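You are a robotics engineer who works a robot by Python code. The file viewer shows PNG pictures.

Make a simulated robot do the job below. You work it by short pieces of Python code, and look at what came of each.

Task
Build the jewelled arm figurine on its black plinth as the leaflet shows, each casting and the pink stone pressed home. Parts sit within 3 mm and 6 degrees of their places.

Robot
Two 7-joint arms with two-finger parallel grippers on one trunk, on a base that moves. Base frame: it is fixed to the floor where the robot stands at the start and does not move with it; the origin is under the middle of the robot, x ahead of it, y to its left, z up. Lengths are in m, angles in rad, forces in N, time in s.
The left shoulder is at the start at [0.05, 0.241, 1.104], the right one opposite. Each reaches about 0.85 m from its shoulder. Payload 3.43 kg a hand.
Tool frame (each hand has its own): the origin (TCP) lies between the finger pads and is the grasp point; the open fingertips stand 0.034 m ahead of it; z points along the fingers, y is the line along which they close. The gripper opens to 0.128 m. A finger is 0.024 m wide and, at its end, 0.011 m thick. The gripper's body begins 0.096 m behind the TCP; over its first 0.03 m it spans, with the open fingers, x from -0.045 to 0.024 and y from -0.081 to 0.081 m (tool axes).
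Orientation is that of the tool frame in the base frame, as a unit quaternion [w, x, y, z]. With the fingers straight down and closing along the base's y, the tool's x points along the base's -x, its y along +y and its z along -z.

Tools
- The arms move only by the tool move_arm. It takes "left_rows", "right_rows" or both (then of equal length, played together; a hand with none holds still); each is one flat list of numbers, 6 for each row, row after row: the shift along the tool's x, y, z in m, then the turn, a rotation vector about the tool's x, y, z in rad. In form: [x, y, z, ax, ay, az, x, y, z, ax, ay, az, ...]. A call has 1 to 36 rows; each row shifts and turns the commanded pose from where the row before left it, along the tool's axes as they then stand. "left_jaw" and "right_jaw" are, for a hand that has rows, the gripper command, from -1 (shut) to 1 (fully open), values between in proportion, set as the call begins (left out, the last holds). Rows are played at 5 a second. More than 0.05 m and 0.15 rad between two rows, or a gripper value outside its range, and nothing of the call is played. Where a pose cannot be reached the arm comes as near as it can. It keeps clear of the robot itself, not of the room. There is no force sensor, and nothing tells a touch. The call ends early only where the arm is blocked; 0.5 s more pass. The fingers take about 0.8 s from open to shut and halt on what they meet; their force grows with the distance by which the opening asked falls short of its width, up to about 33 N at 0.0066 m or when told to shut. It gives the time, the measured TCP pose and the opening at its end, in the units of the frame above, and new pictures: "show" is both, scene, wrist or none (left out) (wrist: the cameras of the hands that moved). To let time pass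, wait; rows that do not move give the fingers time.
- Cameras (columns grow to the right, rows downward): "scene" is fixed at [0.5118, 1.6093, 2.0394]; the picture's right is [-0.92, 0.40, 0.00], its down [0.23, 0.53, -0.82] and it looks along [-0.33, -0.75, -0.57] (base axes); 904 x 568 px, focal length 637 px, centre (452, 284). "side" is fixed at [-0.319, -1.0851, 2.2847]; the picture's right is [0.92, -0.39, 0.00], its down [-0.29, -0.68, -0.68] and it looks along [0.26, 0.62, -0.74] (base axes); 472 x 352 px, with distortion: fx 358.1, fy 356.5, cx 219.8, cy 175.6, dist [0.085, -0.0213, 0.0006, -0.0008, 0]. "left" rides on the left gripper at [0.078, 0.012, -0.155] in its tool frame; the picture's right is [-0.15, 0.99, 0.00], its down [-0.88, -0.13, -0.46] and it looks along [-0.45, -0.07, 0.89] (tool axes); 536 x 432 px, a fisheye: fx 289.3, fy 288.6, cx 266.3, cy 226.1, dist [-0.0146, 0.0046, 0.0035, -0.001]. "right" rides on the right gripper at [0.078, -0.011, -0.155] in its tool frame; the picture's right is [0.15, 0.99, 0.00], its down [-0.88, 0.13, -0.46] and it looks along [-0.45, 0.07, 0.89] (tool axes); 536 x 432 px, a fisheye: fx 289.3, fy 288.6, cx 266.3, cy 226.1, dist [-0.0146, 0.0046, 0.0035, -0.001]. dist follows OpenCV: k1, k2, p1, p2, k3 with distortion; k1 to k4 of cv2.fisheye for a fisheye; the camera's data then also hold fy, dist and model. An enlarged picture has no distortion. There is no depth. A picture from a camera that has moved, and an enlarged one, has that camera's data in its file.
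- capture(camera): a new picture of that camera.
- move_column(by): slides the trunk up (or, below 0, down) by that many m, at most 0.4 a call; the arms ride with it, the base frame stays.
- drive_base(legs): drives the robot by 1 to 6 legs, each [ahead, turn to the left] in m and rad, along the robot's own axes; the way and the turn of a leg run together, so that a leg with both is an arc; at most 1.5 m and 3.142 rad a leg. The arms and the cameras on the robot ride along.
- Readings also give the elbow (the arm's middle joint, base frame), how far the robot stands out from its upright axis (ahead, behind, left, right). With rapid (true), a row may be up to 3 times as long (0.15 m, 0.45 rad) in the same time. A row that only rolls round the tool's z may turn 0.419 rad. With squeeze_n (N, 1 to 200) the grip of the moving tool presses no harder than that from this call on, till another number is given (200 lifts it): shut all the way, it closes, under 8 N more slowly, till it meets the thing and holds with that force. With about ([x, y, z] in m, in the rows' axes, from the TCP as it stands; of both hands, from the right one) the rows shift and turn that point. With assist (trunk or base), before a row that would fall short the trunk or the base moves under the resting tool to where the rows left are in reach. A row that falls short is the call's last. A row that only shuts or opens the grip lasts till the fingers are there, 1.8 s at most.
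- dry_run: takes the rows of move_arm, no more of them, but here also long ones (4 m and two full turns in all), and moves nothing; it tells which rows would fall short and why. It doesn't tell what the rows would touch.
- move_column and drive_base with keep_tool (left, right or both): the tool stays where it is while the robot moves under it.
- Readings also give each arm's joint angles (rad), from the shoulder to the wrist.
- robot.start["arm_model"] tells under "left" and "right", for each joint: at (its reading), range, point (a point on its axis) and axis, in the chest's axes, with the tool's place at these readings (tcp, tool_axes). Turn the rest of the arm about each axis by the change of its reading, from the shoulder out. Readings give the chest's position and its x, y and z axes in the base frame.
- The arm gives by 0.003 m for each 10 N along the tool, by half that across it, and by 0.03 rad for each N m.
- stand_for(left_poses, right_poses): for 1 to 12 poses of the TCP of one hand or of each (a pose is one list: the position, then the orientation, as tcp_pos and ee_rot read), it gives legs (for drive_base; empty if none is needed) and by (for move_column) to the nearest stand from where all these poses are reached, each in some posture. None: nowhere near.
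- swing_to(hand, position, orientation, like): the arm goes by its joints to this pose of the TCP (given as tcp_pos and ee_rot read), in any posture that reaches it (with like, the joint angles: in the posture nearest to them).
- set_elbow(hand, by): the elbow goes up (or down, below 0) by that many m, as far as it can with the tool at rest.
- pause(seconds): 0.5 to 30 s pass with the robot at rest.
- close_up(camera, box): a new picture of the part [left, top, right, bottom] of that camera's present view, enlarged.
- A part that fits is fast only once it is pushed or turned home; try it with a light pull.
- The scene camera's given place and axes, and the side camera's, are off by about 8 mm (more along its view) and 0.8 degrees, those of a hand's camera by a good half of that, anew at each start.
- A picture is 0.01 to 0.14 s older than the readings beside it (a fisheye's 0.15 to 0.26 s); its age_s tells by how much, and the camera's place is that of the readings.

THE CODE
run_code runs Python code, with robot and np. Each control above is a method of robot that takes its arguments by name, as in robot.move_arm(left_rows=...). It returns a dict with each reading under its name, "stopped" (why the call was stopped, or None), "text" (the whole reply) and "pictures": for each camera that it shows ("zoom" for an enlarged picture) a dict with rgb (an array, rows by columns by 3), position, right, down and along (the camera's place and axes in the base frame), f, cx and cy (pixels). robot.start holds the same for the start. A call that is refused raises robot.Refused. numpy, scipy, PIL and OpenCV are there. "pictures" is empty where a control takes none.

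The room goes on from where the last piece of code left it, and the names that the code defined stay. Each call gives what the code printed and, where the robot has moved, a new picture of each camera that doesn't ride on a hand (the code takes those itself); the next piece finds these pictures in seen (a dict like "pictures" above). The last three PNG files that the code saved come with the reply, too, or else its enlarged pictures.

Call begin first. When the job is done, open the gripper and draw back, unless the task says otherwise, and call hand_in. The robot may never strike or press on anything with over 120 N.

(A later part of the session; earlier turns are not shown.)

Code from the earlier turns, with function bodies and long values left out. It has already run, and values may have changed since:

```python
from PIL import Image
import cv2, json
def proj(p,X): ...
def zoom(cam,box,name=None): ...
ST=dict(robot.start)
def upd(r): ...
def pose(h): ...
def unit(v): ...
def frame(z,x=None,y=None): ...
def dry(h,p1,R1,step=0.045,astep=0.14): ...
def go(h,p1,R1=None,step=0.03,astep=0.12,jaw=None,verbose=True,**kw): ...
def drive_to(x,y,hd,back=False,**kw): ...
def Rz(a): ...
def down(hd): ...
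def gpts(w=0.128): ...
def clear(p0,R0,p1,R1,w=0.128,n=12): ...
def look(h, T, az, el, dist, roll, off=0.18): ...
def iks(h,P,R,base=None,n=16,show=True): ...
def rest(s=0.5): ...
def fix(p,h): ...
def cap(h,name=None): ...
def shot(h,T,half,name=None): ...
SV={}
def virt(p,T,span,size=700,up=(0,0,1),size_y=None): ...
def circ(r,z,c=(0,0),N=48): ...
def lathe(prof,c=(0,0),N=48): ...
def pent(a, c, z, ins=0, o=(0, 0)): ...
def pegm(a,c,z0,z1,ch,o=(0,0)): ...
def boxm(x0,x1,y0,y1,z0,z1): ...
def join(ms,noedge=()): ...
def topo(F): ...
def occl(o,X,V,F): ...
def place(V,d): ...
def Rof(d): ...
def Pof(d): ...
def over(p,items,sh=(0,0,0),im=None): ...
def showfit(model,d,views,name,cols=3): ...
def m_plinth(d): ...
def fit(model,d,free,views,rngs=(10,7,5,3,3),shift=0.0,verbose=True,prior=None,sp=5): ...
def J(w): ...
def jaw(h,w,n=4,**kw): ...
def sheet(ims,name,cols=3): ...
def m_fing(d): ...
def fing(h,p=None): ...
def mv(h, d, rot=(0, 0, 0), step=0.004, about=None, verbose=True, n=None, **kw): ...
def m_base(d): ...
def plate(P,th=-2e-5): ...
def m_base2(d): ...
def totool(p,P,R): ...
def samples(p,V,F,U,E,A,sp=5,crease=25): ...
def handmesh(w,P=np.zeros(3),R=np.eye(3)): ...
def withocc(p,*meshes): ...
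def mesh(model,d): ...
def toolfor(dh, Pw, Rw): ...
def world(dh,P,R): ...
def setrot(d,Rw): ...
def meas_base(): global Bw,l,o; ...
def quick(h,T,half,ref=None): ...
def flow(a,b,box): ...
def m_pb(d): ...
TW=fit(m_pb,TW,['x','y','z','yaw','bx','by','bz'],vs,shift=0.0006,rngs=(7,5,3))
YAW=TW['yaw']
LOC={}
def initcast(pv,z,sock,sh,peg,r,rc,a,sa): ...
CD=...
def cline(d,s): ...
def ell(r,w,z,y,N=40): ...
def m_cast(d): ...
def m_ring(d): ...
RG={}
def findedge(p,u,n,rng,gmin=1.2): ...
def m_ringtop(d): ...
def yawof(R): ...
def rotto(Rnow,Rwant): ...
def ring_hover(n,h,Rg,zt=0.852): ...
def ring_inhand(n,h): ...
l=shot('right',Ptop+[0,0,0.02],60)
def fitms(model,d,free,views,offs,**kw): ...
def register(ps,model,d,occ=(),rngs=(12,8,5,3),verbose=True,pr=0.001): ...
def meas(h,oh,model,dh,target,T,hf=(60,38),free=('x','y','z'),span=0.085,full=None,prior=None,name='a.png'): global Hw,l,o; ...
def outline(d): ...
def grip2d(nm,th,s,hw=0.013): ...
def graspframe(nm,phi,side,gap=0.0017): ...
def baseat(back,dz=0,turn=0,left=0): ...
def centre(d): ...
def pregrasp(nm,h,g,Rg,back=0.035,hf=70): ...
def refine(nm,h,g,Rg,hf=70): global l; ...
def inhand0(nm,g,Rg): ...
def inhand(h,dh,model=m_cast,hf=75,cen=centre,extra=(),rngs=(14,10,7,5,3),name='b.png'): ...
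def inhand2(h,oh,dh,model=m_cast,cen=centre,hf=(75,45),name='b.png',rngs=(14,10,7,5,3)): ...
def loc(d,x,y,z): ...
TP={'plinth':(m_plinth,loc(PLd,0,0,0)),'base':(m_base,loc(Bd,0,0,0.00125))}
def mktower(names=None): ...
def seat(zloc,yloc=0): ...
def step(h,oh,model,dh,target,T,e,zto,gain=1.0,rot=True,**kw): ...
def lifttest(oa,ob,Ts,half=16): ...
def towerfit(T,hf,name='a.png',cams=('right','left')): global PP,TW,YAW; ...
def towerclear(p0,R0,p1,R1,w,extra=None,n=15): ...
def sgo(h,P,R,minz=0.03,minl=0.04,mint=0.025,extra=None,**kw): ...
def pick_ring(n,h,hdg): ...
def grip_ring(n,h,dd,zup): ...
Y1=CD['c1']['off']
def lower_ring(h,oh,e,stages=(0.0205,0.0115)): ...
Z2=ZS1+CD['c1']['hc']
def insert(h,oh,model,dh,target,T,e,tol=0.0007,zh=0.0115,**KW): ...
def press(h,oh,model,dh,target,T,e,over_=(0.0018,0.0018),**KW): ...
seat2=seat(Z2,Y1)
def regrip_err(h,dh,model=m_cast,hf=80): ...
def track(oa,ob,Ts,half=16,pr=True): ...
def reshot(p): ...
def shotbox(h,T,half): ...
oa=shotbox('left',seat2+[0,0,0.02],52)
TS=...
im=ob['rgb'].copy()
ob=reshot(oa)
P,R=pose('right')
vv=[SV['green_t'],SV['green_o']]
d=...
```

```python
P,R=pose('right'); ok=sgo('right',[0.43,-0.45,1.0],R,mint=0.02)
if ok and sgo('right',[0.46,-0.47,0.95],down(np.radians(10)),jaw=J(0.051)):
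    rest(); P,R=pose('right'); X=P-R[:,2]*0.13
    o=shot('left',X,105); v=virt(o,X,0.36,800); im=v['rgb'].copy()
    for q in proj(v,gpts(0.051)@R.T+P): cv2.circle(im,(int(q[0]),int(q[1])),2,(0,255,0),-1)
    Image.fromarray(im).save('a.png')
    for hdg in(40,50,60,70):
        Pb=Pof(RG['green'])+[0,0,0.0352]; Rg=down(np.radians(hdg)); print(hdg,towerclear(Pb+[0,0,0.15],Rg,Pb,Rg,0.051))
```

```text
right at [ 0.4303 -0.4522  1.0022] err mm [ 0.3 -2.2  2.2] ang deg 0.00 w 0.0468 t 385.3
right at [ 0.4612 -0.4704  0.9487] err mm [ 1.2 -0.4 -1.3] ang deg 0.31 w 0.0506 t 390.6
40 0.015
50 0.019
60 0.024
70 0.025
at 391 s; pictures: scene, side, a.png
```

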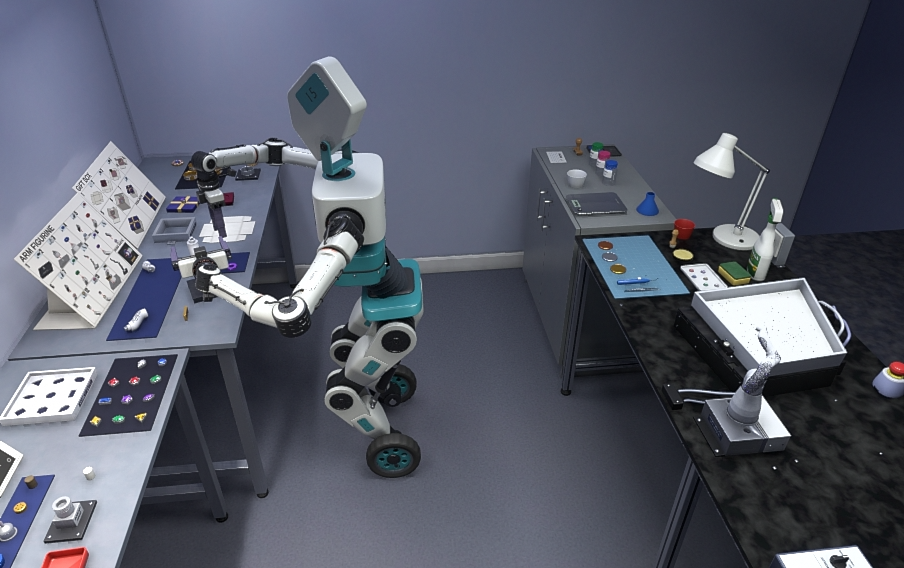

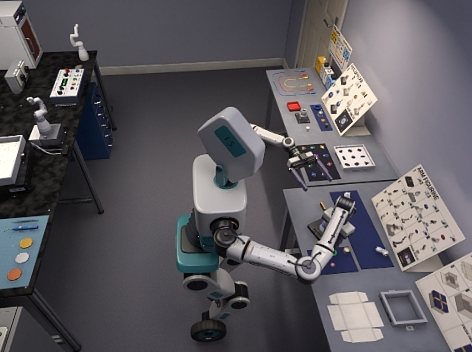

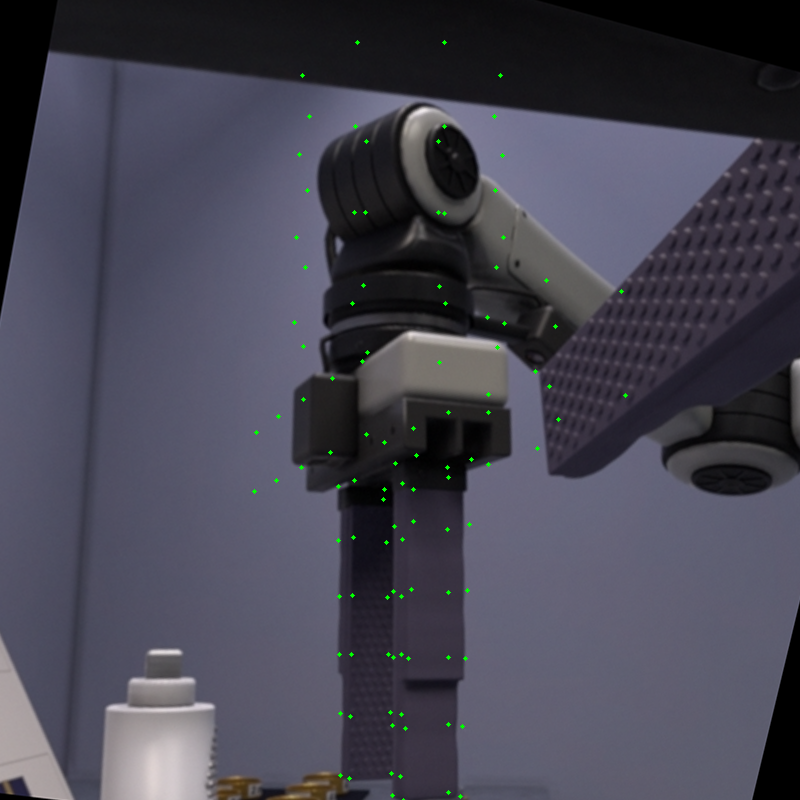

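```python
Rg=down(np.radians(55)); Pb=Pof(RG['green'])
if sgo('right',[0.48,-0.49,0.94],Rg,mint=0.02) and sgo('right',[Pb[0],Pb[1],0.90],Rg,mint=0.018,step=0.012):
    dd=pick_ring('green','right',55)
```

```text
right at [ 0.4806 -0.4894  0.9396] err mm [ 0.6  0.6 -0.4] ang deg 0.55 w 0.0506 t 393.5
right at [ 0.5148 -0.4579  0.9007] err mm [ 1.0325 -0.2126  0.7   ] ang deg 0.37 w 0.0506 t 395.2
right at [ 0.5137 -0.4581  0.85  ] err mm [-0.0675 -0.4126 -2.    ] ang deg 0.44 w 0.0506 t 396.5
fit n 448 / 448 med 0.31 px sc 0.89 x=515.34(0.02) y=-460.31(0.02)
right moved [  0.1  -2.2 -26.6] to [ 0.5139 -0.4603  0.8238] w 0.0506  t 398.4
fit n 335 / 335 med 0.15 px sc 0.89 x=514.70(0.06) y=-459.97(0.10) z=784.18(0.25)
to go [ 0.715   0.5775 -4.068 ]
at 399 s; pictures: scene, side, a.png
```

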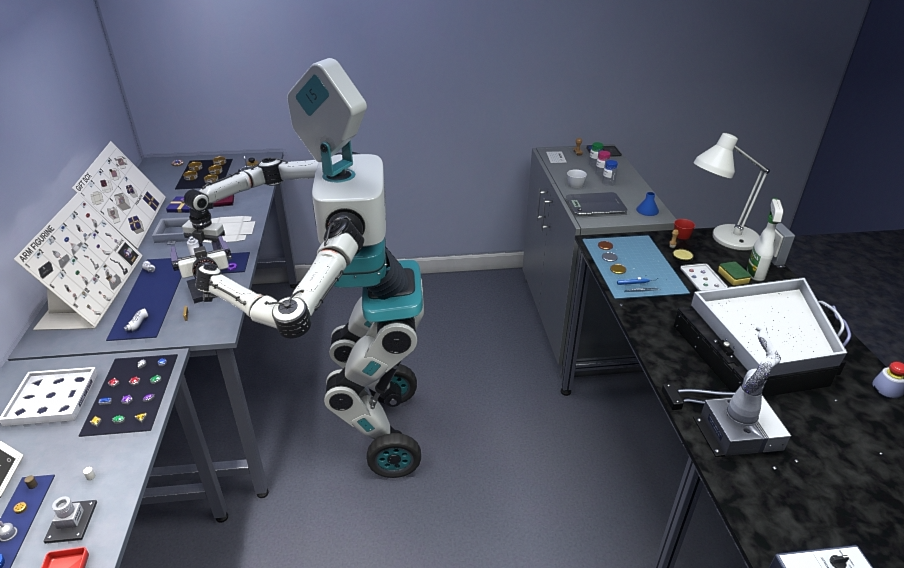

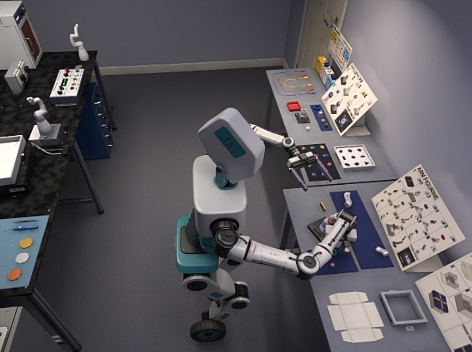

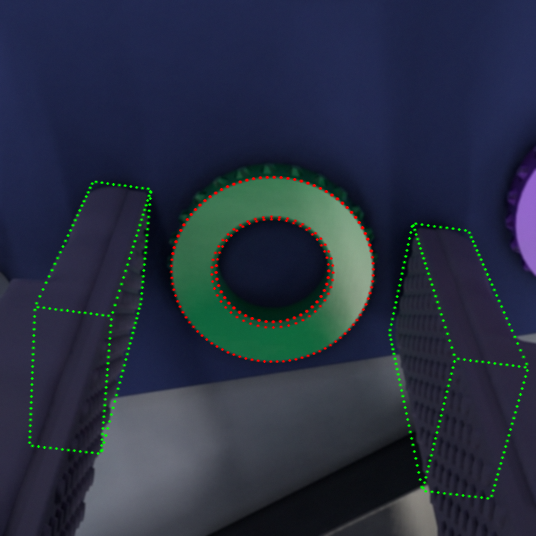

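```python
Y2=Y1+CD['c2']['off']; ZS2=Z2-0.0003+CD['c2']['H']; Ptop=seat(ZS2,Y2); print(Ptop)
RH,v=grip_ring('green','right',dd,0.95)
r=upd(robot.move_column(by=0.1)); print(r['stopped'],ST['chest position'],pose('right')[0],pose('left')[0])
P,R=look('left',Ptop+[0,0,0.012],-88,-14,0.34,0,off=0.0); sgo('left',P,R)
Pt,Rt=toolfor(RH,Ptop+[0,0,0.028],Rz(np.radians(45)))
if sgo('right',Pt+[0,0,0.03],Rt,step=0.02):
    go('right',Pt,Rt,step=0.008); rest(); T=Ptop+[0,0,0.014]
    e=meas('right','left',m_ringtop,RH,Ptop,T,full=m_ring)
```

```text
[ 0.5564 -0.3831  0.9534]
right moved [ 0.2  0.9 -2.6] to [ 0.514  -0.4596  0.8209] w 0.0506  t 399.5
jaw right 0.0376 None 402.3
right moved [ 0.5  0.4 19.3] to [ 0.5145 -0.4593  0.8402] w 0.0376  t 403.6
right at [ 0.5154 -0.4597  0.9511] err mm [ 0.9 -0.4  1.1] ang deg 0.16 w 0.0376 t 405.2
fit n 445 / 445 med 0.45 px sc 0.78 x=0.32(0.20) y=0.32(0.06) z=36.49(0.36) rx=0.17(0.37)deg ry=0.08(0.39)deg
None [0.0257, -0.155, 1.2057] [ 0.5155 -0.4595  1.0476] [ 0.5391 -0.2002  1.1236]
left at [ 0.5395 -0.2236  1.0846] err mm [ 0.7332 -0.6118 -1.2497] ang deg 0.37 w 0.1276 t 408.4
right at [ 0.5557 -0.3841  1.0494] err mm [-0.9993 -1.0361  1.4962] ang deg 0.22 w 0.0376 t 409.9
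right at [ 0.5579 -0.3824  1.016 ] err mm [ 1.2007  0.6639 -1.9038] ang deg 0.45 w 0.0376 t 411.3
  reg right [ 0.34  1.04 -0.89] sc 0.62
  reg left [ 0.15 -0.16 -1.57] sc 0.60
fit n 550 / 553 med 0.48 px sc 0.69 x=555.69(0.03) y=-383.35(0.03) z=982.19(0.04)
offset mm [-0.67 -0.24 28.78] tilt [0.26 0.38] yaw err 39.98 tcp [ 0.5567 -0.3823  1.0175]
at 412 s; pictures: scene, side, a.png
```

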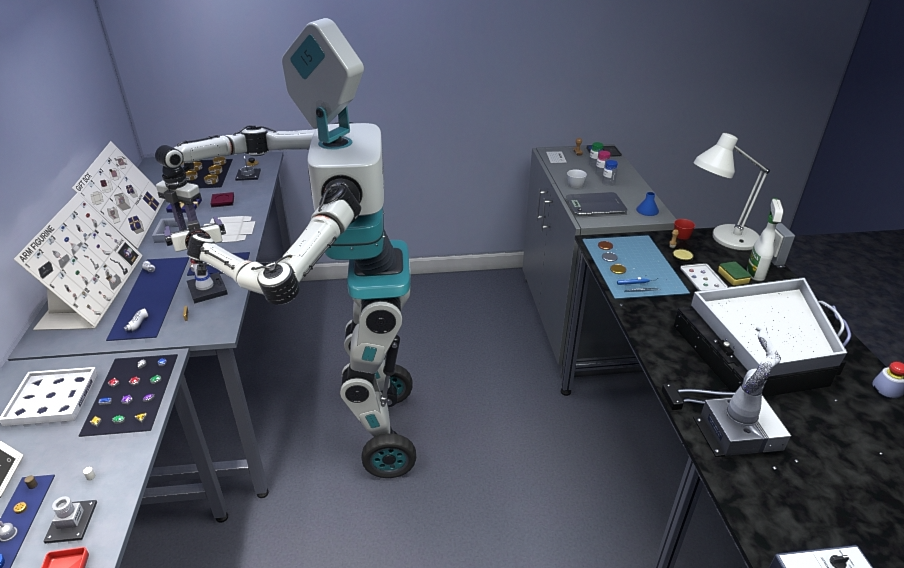

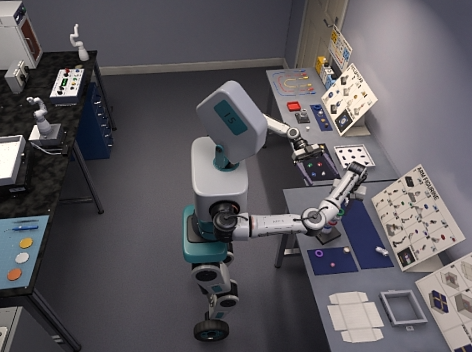

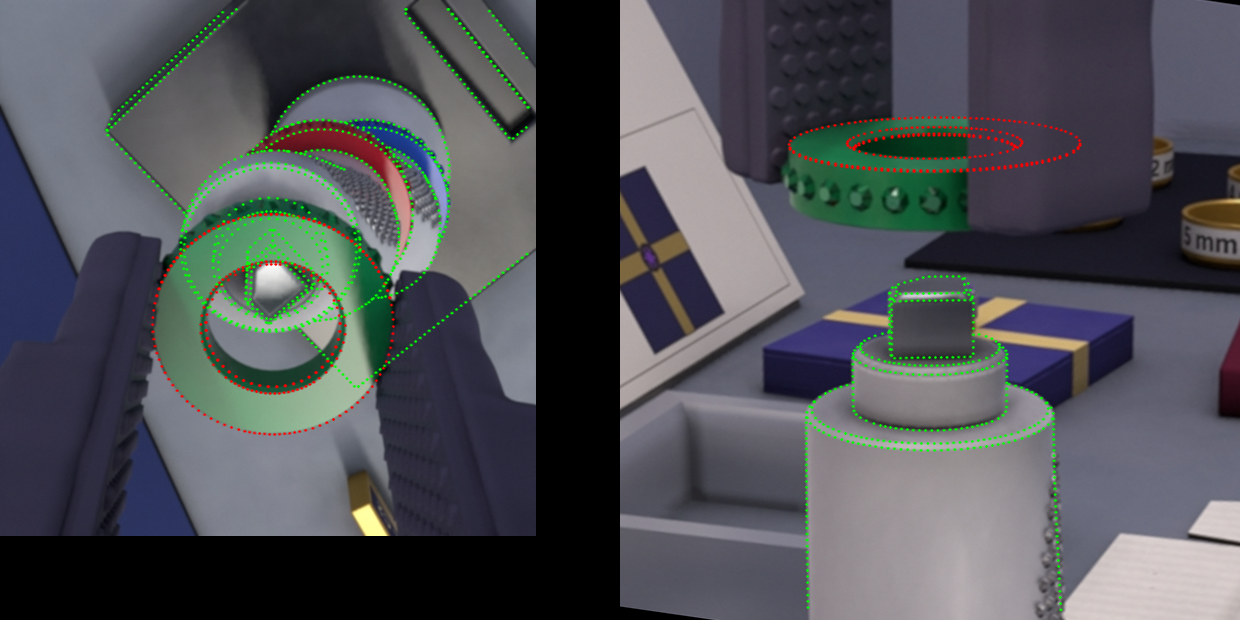

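```python
def mktop(use):
    ks=list(TP); V,F,U=join([mesh(*TP[k]) for k in ks],noedge=[i for i,k in enumerate(ks) if k not in use])
    return lambda d:(V,F,U)
TOP=mktop(['c2'])
def meas(h,oh,model,dh,target,T,hf=(60,38),free=('x','y','z'),span=0.085,full=None,prior=None,name='a.png'):
    global o,l,Hw
    l=shot(h,T,hf[0]); o=shot(oh,T,hf[1])
    Hw=world(dh,l['P'],l['R']); hm=handmesh(ST[h+'_width']+0.001,l['P'],l['R']); pm=mesh(full or model,Hw); tm=mesh(TOP,TW)
    l,=register([l],TOP,TW,[pm,hm]); o,=register([o],TOP,TW,[pm,hm])
    Hw=fit(model,Hw,list(free),[withocc(l,hm,tm),withocc(o,hm,tm)],rngs=(12,8,5,3,3),prior=prior or dict(rx=0.01,ry=0.01,yaw=0.01))
    e=Pof(Hw)-target; print('offset mm',(e*1000).round(2),'tilt',np.degrees([Hw['rx'],Hw['ry']]).round(2),'yaw err %.2f'%np.degrees(Hw['yaw']-YAW),'tcp',l['P'])
    sheet([over(p,[(model,Hw),(TOP,TW)]) for p in(l,virt(o,T,span,620))],name)
    return e
e=lower_ring('right','left',e)
```

```text
right moved [ 0.5 -1.5 -9.4] to [ 0.5575 -0.3834  1.0075] w 0.0376  t 413.0
  reg right [ 0.7   0.35 -1.57] sc 0.49
  reg left [ 0.03 -0.67 -1.7 ] sc 0.62
fit n 493 / 562 med 0.63 px sc 0.54 x=556.89(0.04) y=-382.73(0.04) z=971.90(0.07)
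offset mm [ 0.53  0.37 18.49] tilt [0.26 0.27] yaw err 40.07 tcp [ 0.5578 -0.3829  1.008 ]
right moved [-0.4  2.5 -5.2] to [ 0.557  -0.381   1.0024] w 0.0376  t 414.3
  reg right [ 0.35  1.7  -0.36] sc 0.45
  reg left [ 0.09 -0.61 -1.71] sc 0.60
fit n 546 / 550 med 0.50 px sc 0.69 x=556.28(0.03) y=-383.38(0.03) z=967.16(0.04)
offset mm [-0.09 -0.27 13.75] tilt [0.28 0.25] yaw err 40.08 tcp [ 0.5573 -0.3815  1.0026]
right moved [ 1.4 -0.2 -9.6] to [ 0.5583 -0.3813  0.9929] w 0.0376  t 416.3
  reg right [ 1.03  1.43 -0.57] sc 0.59
  reg left [ 0.02 -0.17 -1.5 ] sc 0.67
fit n 526 / 528 med 0.53 px sc 0.68 x=555.93(0.03) y=-382.89(0.03) z=957.94(0.05)
offset mm [-0.44  0.21  4.53] tilt [0.27 0.28] yaw err 40.07 tcp [ 0.5576 -0.3813  0.9932]
right moved [-0.5  0.6 -3.7] to [ 0.5578 -0.3808  0.9892] w 0.0376  t 417.9
  reg right [ 1.25  1.87 -0.93] sc 0.58
  reg left [ 0.01 -0.31 -1.54] sc 0.60
fit n 510 / 513 med 0.39 px sc 0.70 x=556.62(0.03) y=-383.18(0.03) z=953.76(0.05)
offset mm [ 0.26 -0.07  0.35] tilt [0.34 0.28] yaw err 40.03 tcp [ 0.5583 -0.3814  0.9895]
at 418 s; pictures: scene, side, a.png
```

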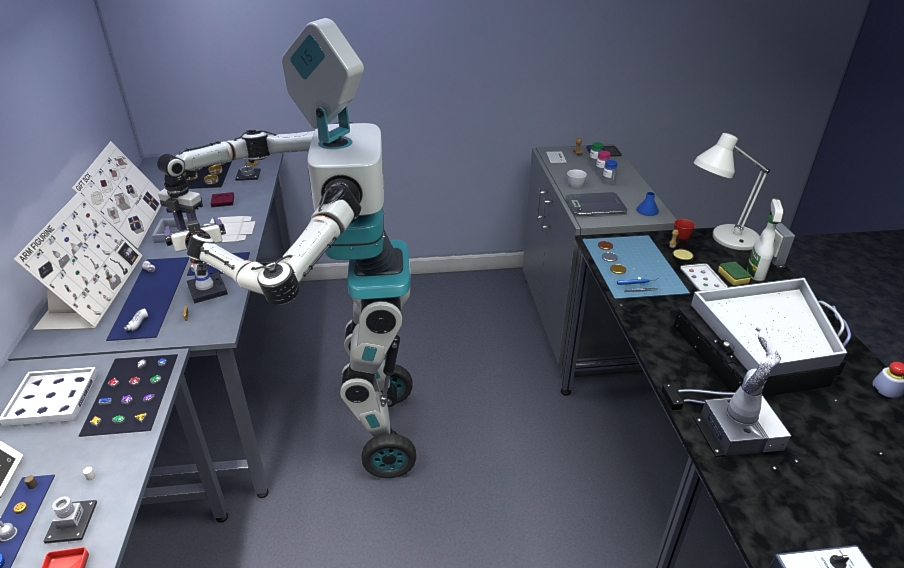

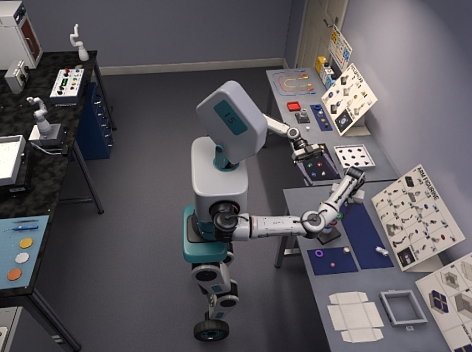

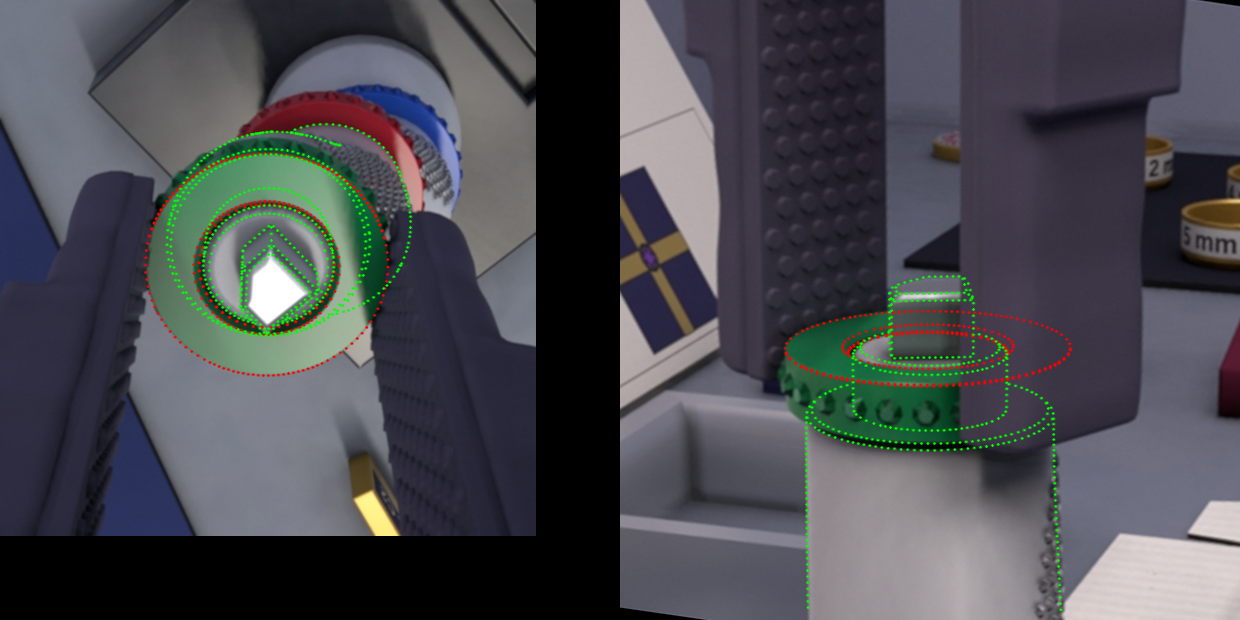

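```python
mv('right',[0,0,-0.0006],step=0.001); jaw('right',0.056,n=5); mv('right',[0,0,0.02],step=0.005); mv('right',[0,0,0.05],step=0.014); rest()
TP['green']=(m_ring,loc(RG['green'],0,Y2,ZS2-0.0001)); TP['green'][1]['h']=0.0082; TOWER=mktower(); TOP=mktop(['c2','green'])
vs=towerfit(seat(0.13,Y2),(65,60))
Z3=ZS2+CD['c2']['hc']; seat3=seat(Z3,Y2); print(seat3)
g,Rg,W,ext=graspframe('c3',20,1); d=CD['c3']
Pk,Rk=Pof(d)+Rof(d)@g,Rof(d)@Rg; Pp,Rp=seat3+Rz(YAW)@g,Rz(YAW)@Rg
print(W,ext,'pick',Pk,Rk[:,2],Rk[:,0],'clear',clear(Pk,Rk,Pk,Rk,0.05),towerclear(Pk-Rk[:,2]*0.11,Rk,Pk,Rk,0.05))
for dz in(0,0.1): print('dz',dz); iks('left',Pk,Rk,baseat(-0.15,dz),n=10)
print('place',Pp,Rp[:,2],Rp[:,0])
for b in(0,-0.15):
    for dz in(0,0.1): print(b,dz); iks('left',Pp,Rp,baseat(b,dz),n=10)
print(ST['left_joint angles'])
```

```text
right moved [ 0.  -1.2 -0.2] to [ 0.558  -0.3821  0.9893] w 0.0376  t 418.8
jaw right 0.0559 None 420.4
right moved [ 0.4 -0.6 20.3] to [ 0.5584 -0.3827  1.0095] w 0.0559  t 421.5
right moved [-0.9  0.2 47.6] to [ 0.5575 -0.3825  1.0571] w 0.0559  t 422.7
fit n 1500 / 1534 med 0.64 px sc 0.64 x=553.36(0.43) y=-342.41(0.45) z=799.52(0.18) yaw=4.93(0.08)deg
  shifts [[0.35, 0.42, -1.33], [-0.34, -0.42, -1.21]]
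[ 0.5568 -0.3824  0.9622]
0.02683716532388259 0.010210681253019738 pick [ 0.774  -0.2237  0.8221] [-0.1303 -0.3158 -0.9398] [ 0.3516  0.8716 -0.3416] clear (np.float64(0.003), np.float64(0.103)) 0.142
dz 0
    [ 1.53  0.58 -1.7   1.13 -1.21  1.26  1.99] m 0.74 elbow [0.6  0.07 1.09]
    [ 1.2   0.53 -1.05  1.13  1.46 -1.56 -1.12] m 0.45 elbow [0.59 0.06 1.01]
dz 0.1
    [ 1.33  0.51 -1.67  0.98 -1.28  1.14  1.88] m 0.86 elbow [0.59 0.05 1.13]
    [ 0.96  0.4  -0.83  0.98  1.19 -1.5  -1.28] m 0.51 elbow [0.56 0.03 1.05]
    [ 0.81 -0.07  0.22  0.98  0.14 -1.82 -1.68] m 0.18 elbow [ 0.51 -0.09  1.  ]
place [ 0.5322 -0.3572  1.0021] [ 0.9597 -0.1914 -0.2058] [0.2763 0.7771 0.5655]
0 0
    [ 0.66 -0.17 -0.97  1.83 -0.74 -1.62 -1.32] m 0.23 elbow [ 0.31 -0.07  0.87]
    [ 2.25 -0.29 -2.29  1.83 -2.24  1.45 -2.86] m 0.11 elbow [ 0.34 -0.12  1.28]
    [ 1.72  0.01 -1.86  1.83 -2.76  1.83  2.92] m 0.08 elbow [ 0.44 -0.06  1.14]
0 0.1
    [ 0.44 -0.12 -0.99  1.72 -0.9  -1.4  -1.15] m 0.29 elbow [ 0.27 -0.04  0.93]
    [ 1.93 -0.34 -2.4   1.72 -2.42  1.57 -2.78] m 0.06 elbow [ 0.37 -0.14  1.29]
-0.15 0
    [ 0.12 -0.34 -1.18  2.15 -1.27 -1.59 -1.58] m 0.06 elbow [ 0.29 -0.12  0.82]
-0.15 0.1
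    [-0.05 -0.16 -1.14  2.04 -1.33 -1.4  -1.28] m 0.24 elbow [ 0.27 -0.05  0.9 ]
[1.084, 1.096, -1.197, 1.888, 2.393, -0.506, -1.101]
at 423 s; pictures: scene, side, a.png
```

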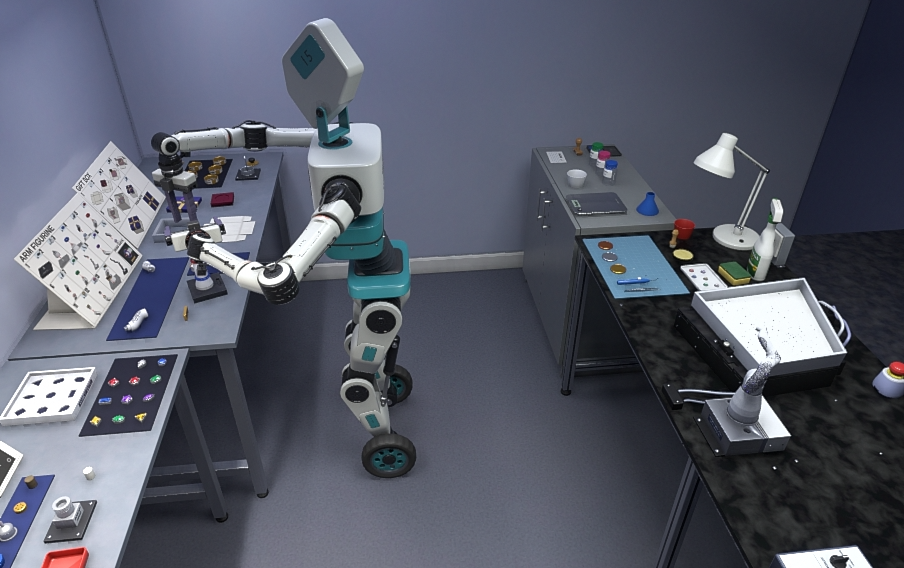

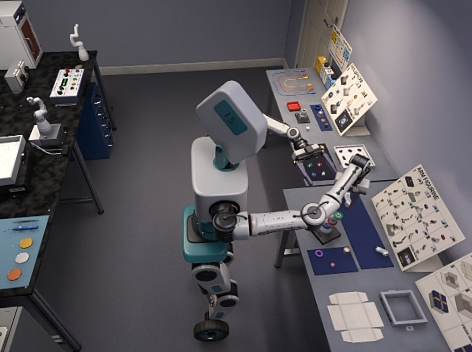

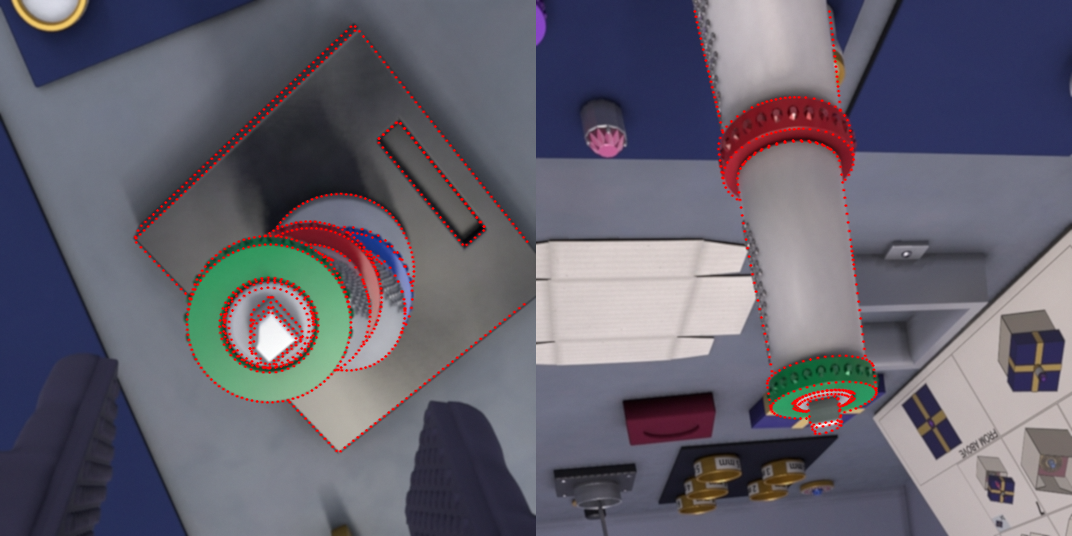

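```python
Po,Ro=look('right',seat3+[0,0,0.025],92,-8,0.33,0,off=0.0)
Po2,Ro2=look('right',seat3+[0,0,0.025],70,-8,0.33,0,off=0.0)
for bx,by,bh in[(0.0,-0.38,5),(-0.02,-0.30,-5),(-0.07,-0.25,-15),(0.0,-0.33,-15),(-0.07,-0.125,-19)]:
    B=(np.array([bx,by,1.2]),Rz(np.radians(bh))); print('stand',bx,by,bh)
    iks('left',Pp,Rp,B,n=8); print('   observer'); iks('right',Po,Ro,B,n=6); print('   obs2'); iks('right',Po2,Ro2,B,n=6)
```

```text
stand 0.0 -0.38 5
    [ 0.37  0.15 -0.89  2.01 -0.48 -1.05 -1.4 ] m 0.50 elbow [ 0.15 -0.09  0.92]
   observer
    [ 1.37  1.01 -1.51  1.23 -0.17  1.28  1.47] m 0.73 elbow [ 0.27 -0.85  1.16]
    [ 0.92  0.87 -0.7   1.23 -0.67  1.4   1.75] m 0.60 elbow [ 0.27 -0.83  1.08]
   obs2
    [ 1.31  1.41 -1.54  1.96 -0.08  0.57  1.43] m 0.56 elbow [ 0.16 -0.91  1.18]
    [ 0.25  1.11 -0.22  1.96 -0.84  0.76  2.03] m 0.56 elbow [ 0.15 -0.89  1.07]
stand -0.02 -0.3 -5
    [ 0.43  0.09 -0.91  1.91 -0.62 -1.17 -1.28] m 0.49 elbow [ 0.19 -0.07  0.92]
    [ 2.02 -0.22 -2.53  1.91 -2.72  1.4  -2.67] m 0.04 elbow [ 0.32 -0.17  1.31]
   observer
    [ 1.42  0.53 -1.5   0.45 -0.22  1.76  1.42] m 0.25 elbow [ 0.27 -0.71  1.16]
    [ 1.3   0.5  -0.98  0.45 -0.66  1.8   1.52] m 0.20 elbow [ 0.27 -0.7   1.14]
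   obs2
    [ 1.37  1.15 -1.55  1.58 -0.13  0.87  1.48] m 0.94 elbow [ 0.13 -0.83  1.17]
    [ 0.65  0.91 -0.47  1.58 -0.84  1.08  1.95] m 0.92 elbow [ 0.12 -0.79  1.05]
stand -0.07 -0.25 -15
    [ 0.5   0.1  -0.81  1.78 -0.64 -1.19 -1.23] m 0.50 elbow [ 0.2  -0.06  0.93]
    [ 1.96 -0.1  -2.55  1.78 -2.68  1.37 -2.76] m 0.02 elbow [ 0.31 -0.15  1.3 ]
   observer
   obs2
    [ 1.41  0.67 -1.54  0.94 -0.16  1.2   1.49] m 0.80 elbow [ 0.11 -0.73  1.16]
    [ 1.09  0.55 -0.74  0.94 -0.85  1.35  1.77] m 0.65 elbow [ 0.12 -0.7   1.09]
stand 0.0 -0.33 -15
    [ 0.15  0.18 -0.69  2.18 -0.69 -1.17 -1.4 ] m 0.33 elbow [ 0.18 -0.08  0.9 ]
   observer
    [ 1.4   0.13 -0.88  0.13 -0.86  1.87  1.44] m 0.10 elbow [ 0.28 -0.68  1.16]
    [ 1.44  0.14 -1.5   0.13 -0.25  1.85  1.4 ] m 0.10 elbow [ 0.28 -0.68  1.16]
   obs2
    [ 0.84  0.69 -0.69  1.54 -0.93  1.05  2.  ] m 0.95 elbow [ 0.13 -0.81  1.05]
    [ 1.44  0.88 -1.63  1.54 -0.11  0.81  1.48] m 0.93 elbow [ 0.13 -0.85  1.17]
stand -0.07 -0.125 -19
    [ 0.74 -0.09 -0.99  1.39 -0.67 -1.28 -0.99] m 0.31 elbow [ 0.24 -0.03  0.98]
    [ 1.84 -0.28 -2.46  1.39 -2.5   1.31 -2.95] m 0.05 elbow [ 0.3  -0.1   1.26]
   observer
   obs2
at 423 s; pictures: none, as the robot has not moved
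```

```python
P,R=pose('right'); ok=sgo('right',[0.33,-0.58,1.13],frame([0.35,0.2,-0.9],x=[-1,-0.5,0])); print(ST['right_joint angles'])
ok=ok and sgo('left',[0.60,-0.14,1.06],Rk,jaw=J(W+0.016)); print(ST['left_joint angles'])
if ok:
    r=upd(robot.drive_base(legs=[[0.15,0]])); print(r['stopped'],ST['robot x, y, heading']); rest()
    if sgo('left',Pk-Rk[:,2]*0.11,Rk):
        print(ST['left_joint angles'],ST['left_elbow'])
        Pk,Rk=pregrasp('c3','left',g,Rg,hf=80)
```

```text
right at [ 0.33   -0.5764  1.1329] err mm [0.  3.6 2.9] ang deg 0.17 w 0.0559 t 425.9
[1.438, 1.293, -0.949, 1.993, 1.803, -1.614, -0.049]
left at [ 0.6002 -0.1409  1.0607] err mm [ 0.2 -0.9  0.7] ang deg 0.51 w 0.0434 t 428.5
[1.642, 0.75, -1.466, 1.365, 1.878, -1.541, -0.977]
None [0.1632, -0.2013, -0.331]
left at [ 0.7883 -0.189   0.9242] err mm [-0.0394 -0.0687 -1.2405] ang deg 0.19 w 0.0434 t 432.7
[1.431, 0.641, -1.517, 1.086, 1.812, -1.367, -1.22] [0.5902, 0.0835, 1.1703]
left at [ 0.7785 -0.2104  0.8568] err mm [-0.0636  2.2127  1.8479] ang deg 0.54 w 0.0434 t 434.5
fit n 360 / 372 med 0.25 px sc 0.76 x=742.91(0.11) y=-259.07(0.15) z=799.95(0.24) rx=-0.69(0.08)deg
to go [ -4.5 -12.3 -34.1] in tool [-0.8  0.8 36.5] rot [-0.19 -0.08  0.39]
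at 435 s; pictures: scene, side, a.png
```

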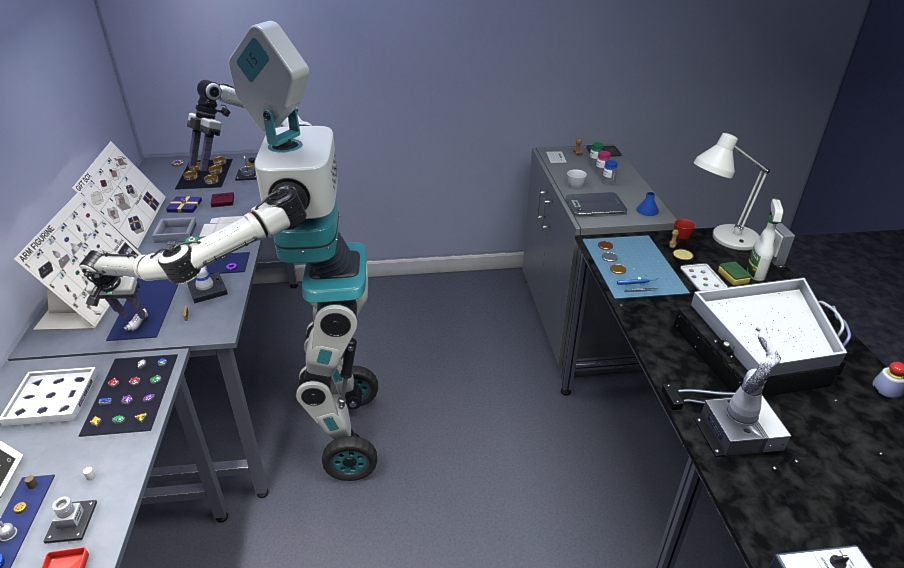

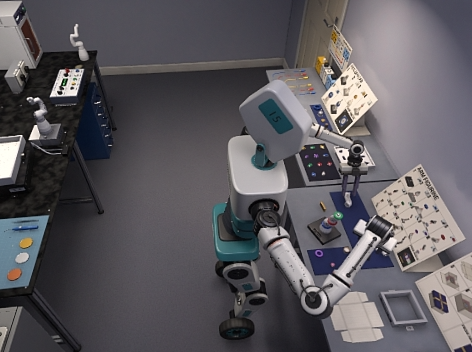

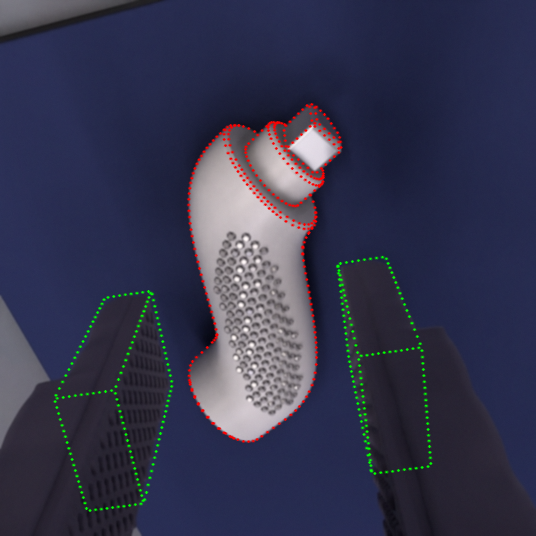

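```python
mv('left',Pk-l['P']-Rk[:,2]*0.003,rot=rotto(l['R'],Rk),step=0.006); rest()
Pk,Rk=refine('c3','left',g,Rg,80)
dd=Pk-l['P']
if np.linalg.norm(dd)<0.007:
    mv('left',dd+[0,0,0.0003],step=0.002); rest()
    jaw('left',0.0,n=8,squeeze_n=7); jaw('left',0.0,n=4,squeeze_n=200); rest()
    DH,v=inhand('left',inhand0('c3',g,Rg),hf=85); print(Pof(DH)-Pof(inhand0('c3',g,Rg)))
    mv('left',[0,0,0.02],step=0.004); mv('left',[-0.10,0.05,0.25],step=0.02); rest()
    DH,v=inhand('left',DH,hf=85)
```

```text
left moved [ -4.3 -13.8 -32.4] to [ 0.7742 -0.2242  0.8248] w 0.0434  t 436.5
fit n 421 / 436 med 0.27 px sc 0.75 x=742.62(0.08) y=-259.94(0.11) z=799.66(0.17) rx=-0.79(0.06)deg
to go [ 0.   0.5 -2.7] in tool [ 1.4 -0.2  2.4] rot [-0.04 -0.09 -0.08]
left moved [-0.6 -0.2 -3.6] to [ 0.7734 -0.2246  0.8215] w 0.0434  t 437.7
jaw left 0.027 None 441.4
jaw left 0.0262 None 442.3
fit n 333 / 354 med 0.28 px sc 0.70 x=-35.20(0.18) y=-13.74(0.13) z=36.66(0.30) rx=-2.45(0.10)deg ry=-0.13(0.35)deg yaw=0.81(0.56)deg
[ 0.0002  0.0017 -0.    ]
left moved [ 0.3  2.1 20.5] to [ 0.7735 -0.2224  0.8416] w 0.0262  t 444.3
left moved [-101.6   46.3  250.9] to [ 0.6719 -0.1761  1.0925] w 0.0262  t 447.7
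fit n 317 / 354 med 0.33 px sc 0.57 x=-35.45(0.21) y=-13.72(0.14) z=36.92(0.34) rx=-2.52(0.11)deg ry=-0.09(0.39)deg yaw=0.57(0.63)deg
at 448 s; pictures: scene, side, a.png, b.png
```

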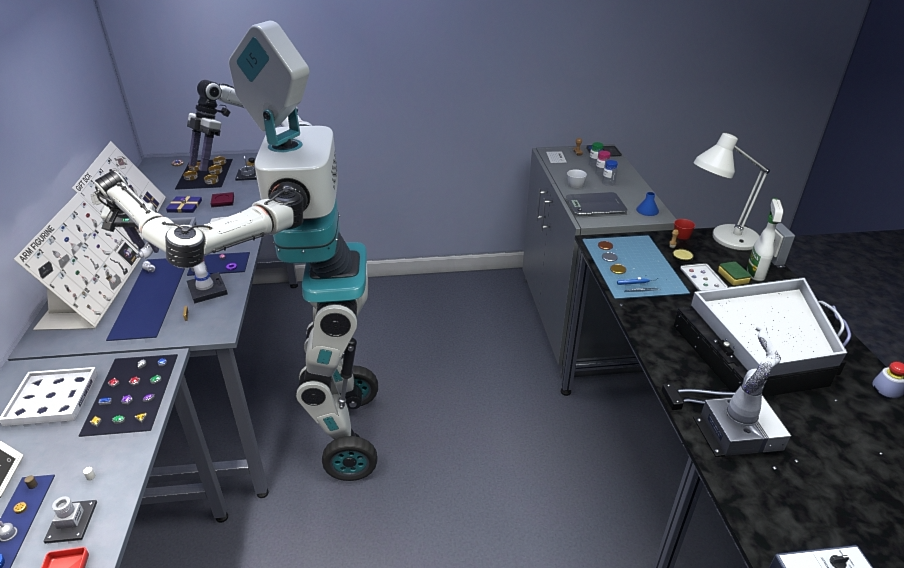

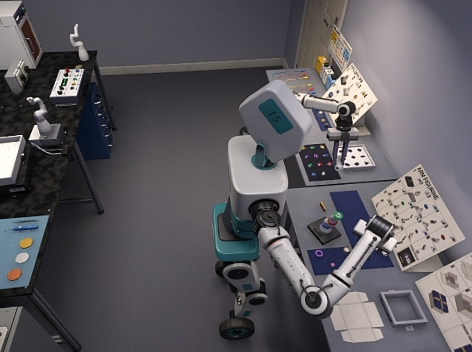

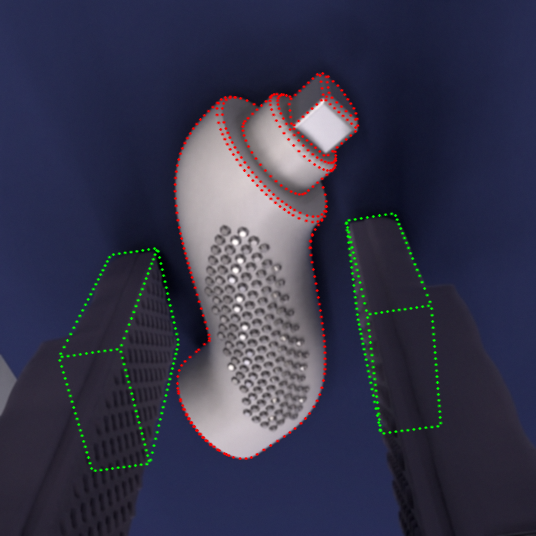

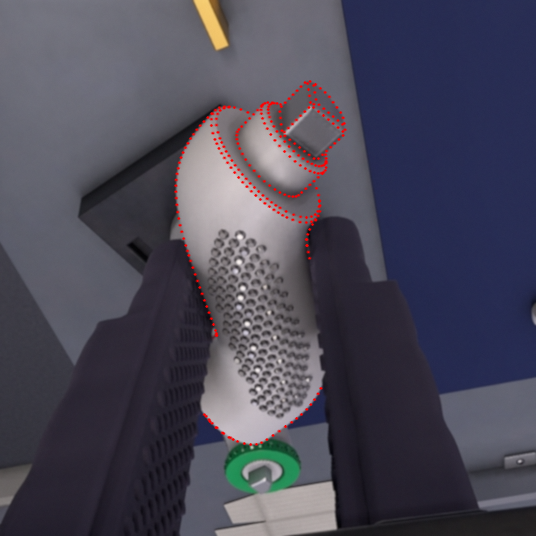

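```python
print(ST['left_elbow'],ST['right_elbow'],pose('right')[0])
r=upd(robot.drive_base(legs=[[-0.13,0]])); print(r['stopped'],ST['robot x, y, heading'])
drive_to(-0.01,-0.35,0.0,back=True); rest()
DH,v=inhand('left',DH,hf=85)
Pp,Rp=toolfor(DH,seat3+[0,0,0.085],Rz(YAW)); ex_=mesh(m_cast,DH)[0][::5]
print(Pp,pose('left')[0],dry('left',Pp,Rp)); print(dry('right',Po,Ro),towerclear(*pose('right'),Po,Ro,0.128),clear(*pose('right'),Po,Ro))
```

```text
[0.5654, 0.154, 1.2398] [0.1375, -0.7603, 1.2036] [ 0.4694 -0.6271  1.1319]
None [0.0409, -0.1632, -0.34]
[[0, 1.6447707782063485], [-0.19361056272838004, 0], [0, -1.3047707782063487]] None [-0.0103, -0.3436, -0.033] 458.2
fit n 337 / 356 med 0.41 px sc 0.58 x=-35.38(0.21) y=-13.67(0.14) z=36.94(0.32) rx=-2.61(0.10)deg ry=-0.03(0.42)deg yaw=0.79(0.63)deg
[ 0.5324 -0.3575  1.087 ] [ 0.462  -0.1688  1.093 ] every row is in reach
every row is in reach 0.164 (np.float64(0.226), np.float64(0.235))
at 459 s; pictures: scene, side, b.png
```

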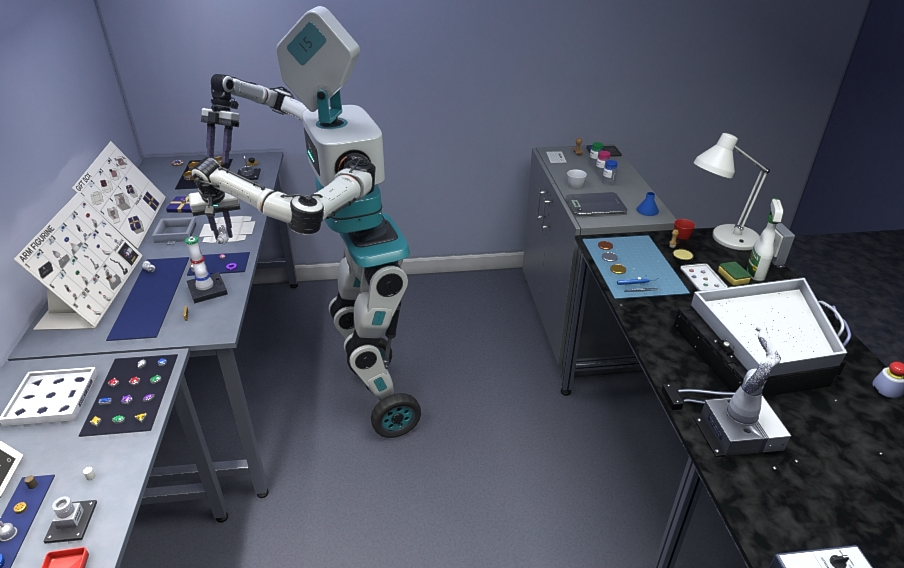

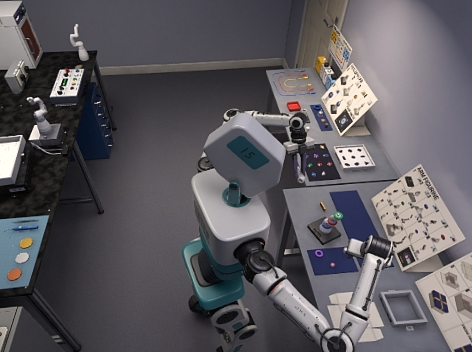

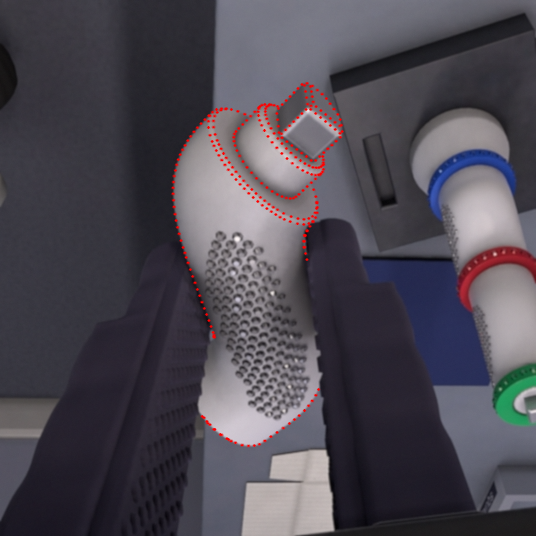

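```python
if sgo('right',Po,Ro,jaw=1):
    print(ST['right_joint angles'],ST['right_elbow'])
    rest(); vs=towerfit(seat(0.12,Y2),(65,60),cams=('right','left')); seat3=seat(Z3,Y2)
    Pp,Rp=toolfor(DH,seat3+[0,0,0.085],Rz(YAW))
    if sgo('left',Pp,Rp,step=0.02,astep=0.1,extra=ex_):
        rest(); print(ST['left_joint angles'],ST['left_elbow'])
        DH,vs=inhand2('left','right',DH,hf=(85,50))
```

```text
right at [ 0.5501 -0.5443  1.0873] err mm [-1.3858  0.8541 -1.4838] ang deg 0.14 w 0.1279 t 461.5
[1.107, 0.627, -0.799, 0.859, 2.41, -1.602, -1.482] [0.2575, -0.7661, 1.1026]
fit n 1062 / 1103 med 0.58 px sc 0.67 x=553.29(0.43) y=-342.37(0.49) z=799.68(0.18) yaw=4.58(0.13)deg
  shifts [[0.02, 0.43, -0.77], [-0.02, -0.43, -0.33]]
left at [ 0.532  -0.3571  1.0865] err mm [-0.2091  0.2243 -0.491 ] ang deg 0.41 w 0.0262 t 466.2
[1.676, 0.36, -1.909, 2.1, 0.143, -1.496, -0.358] [0.3467, -0.0261, 1.2331]
fit n 592 / 634 med 0.45 px sc 0.61 x=-35.32(0.55) y=-13.06(0.53) z=36.71(0.51) rx=-2.76(0.09)deg ry=-0.46(0.24)deg yaw=-0.13(0.37)deg
  shifts [[-0.34, -0.42, 0.64], [0.34, 0.46, -0.65]]
at 467 s; pictures: scene, side, a.png, b.png
```

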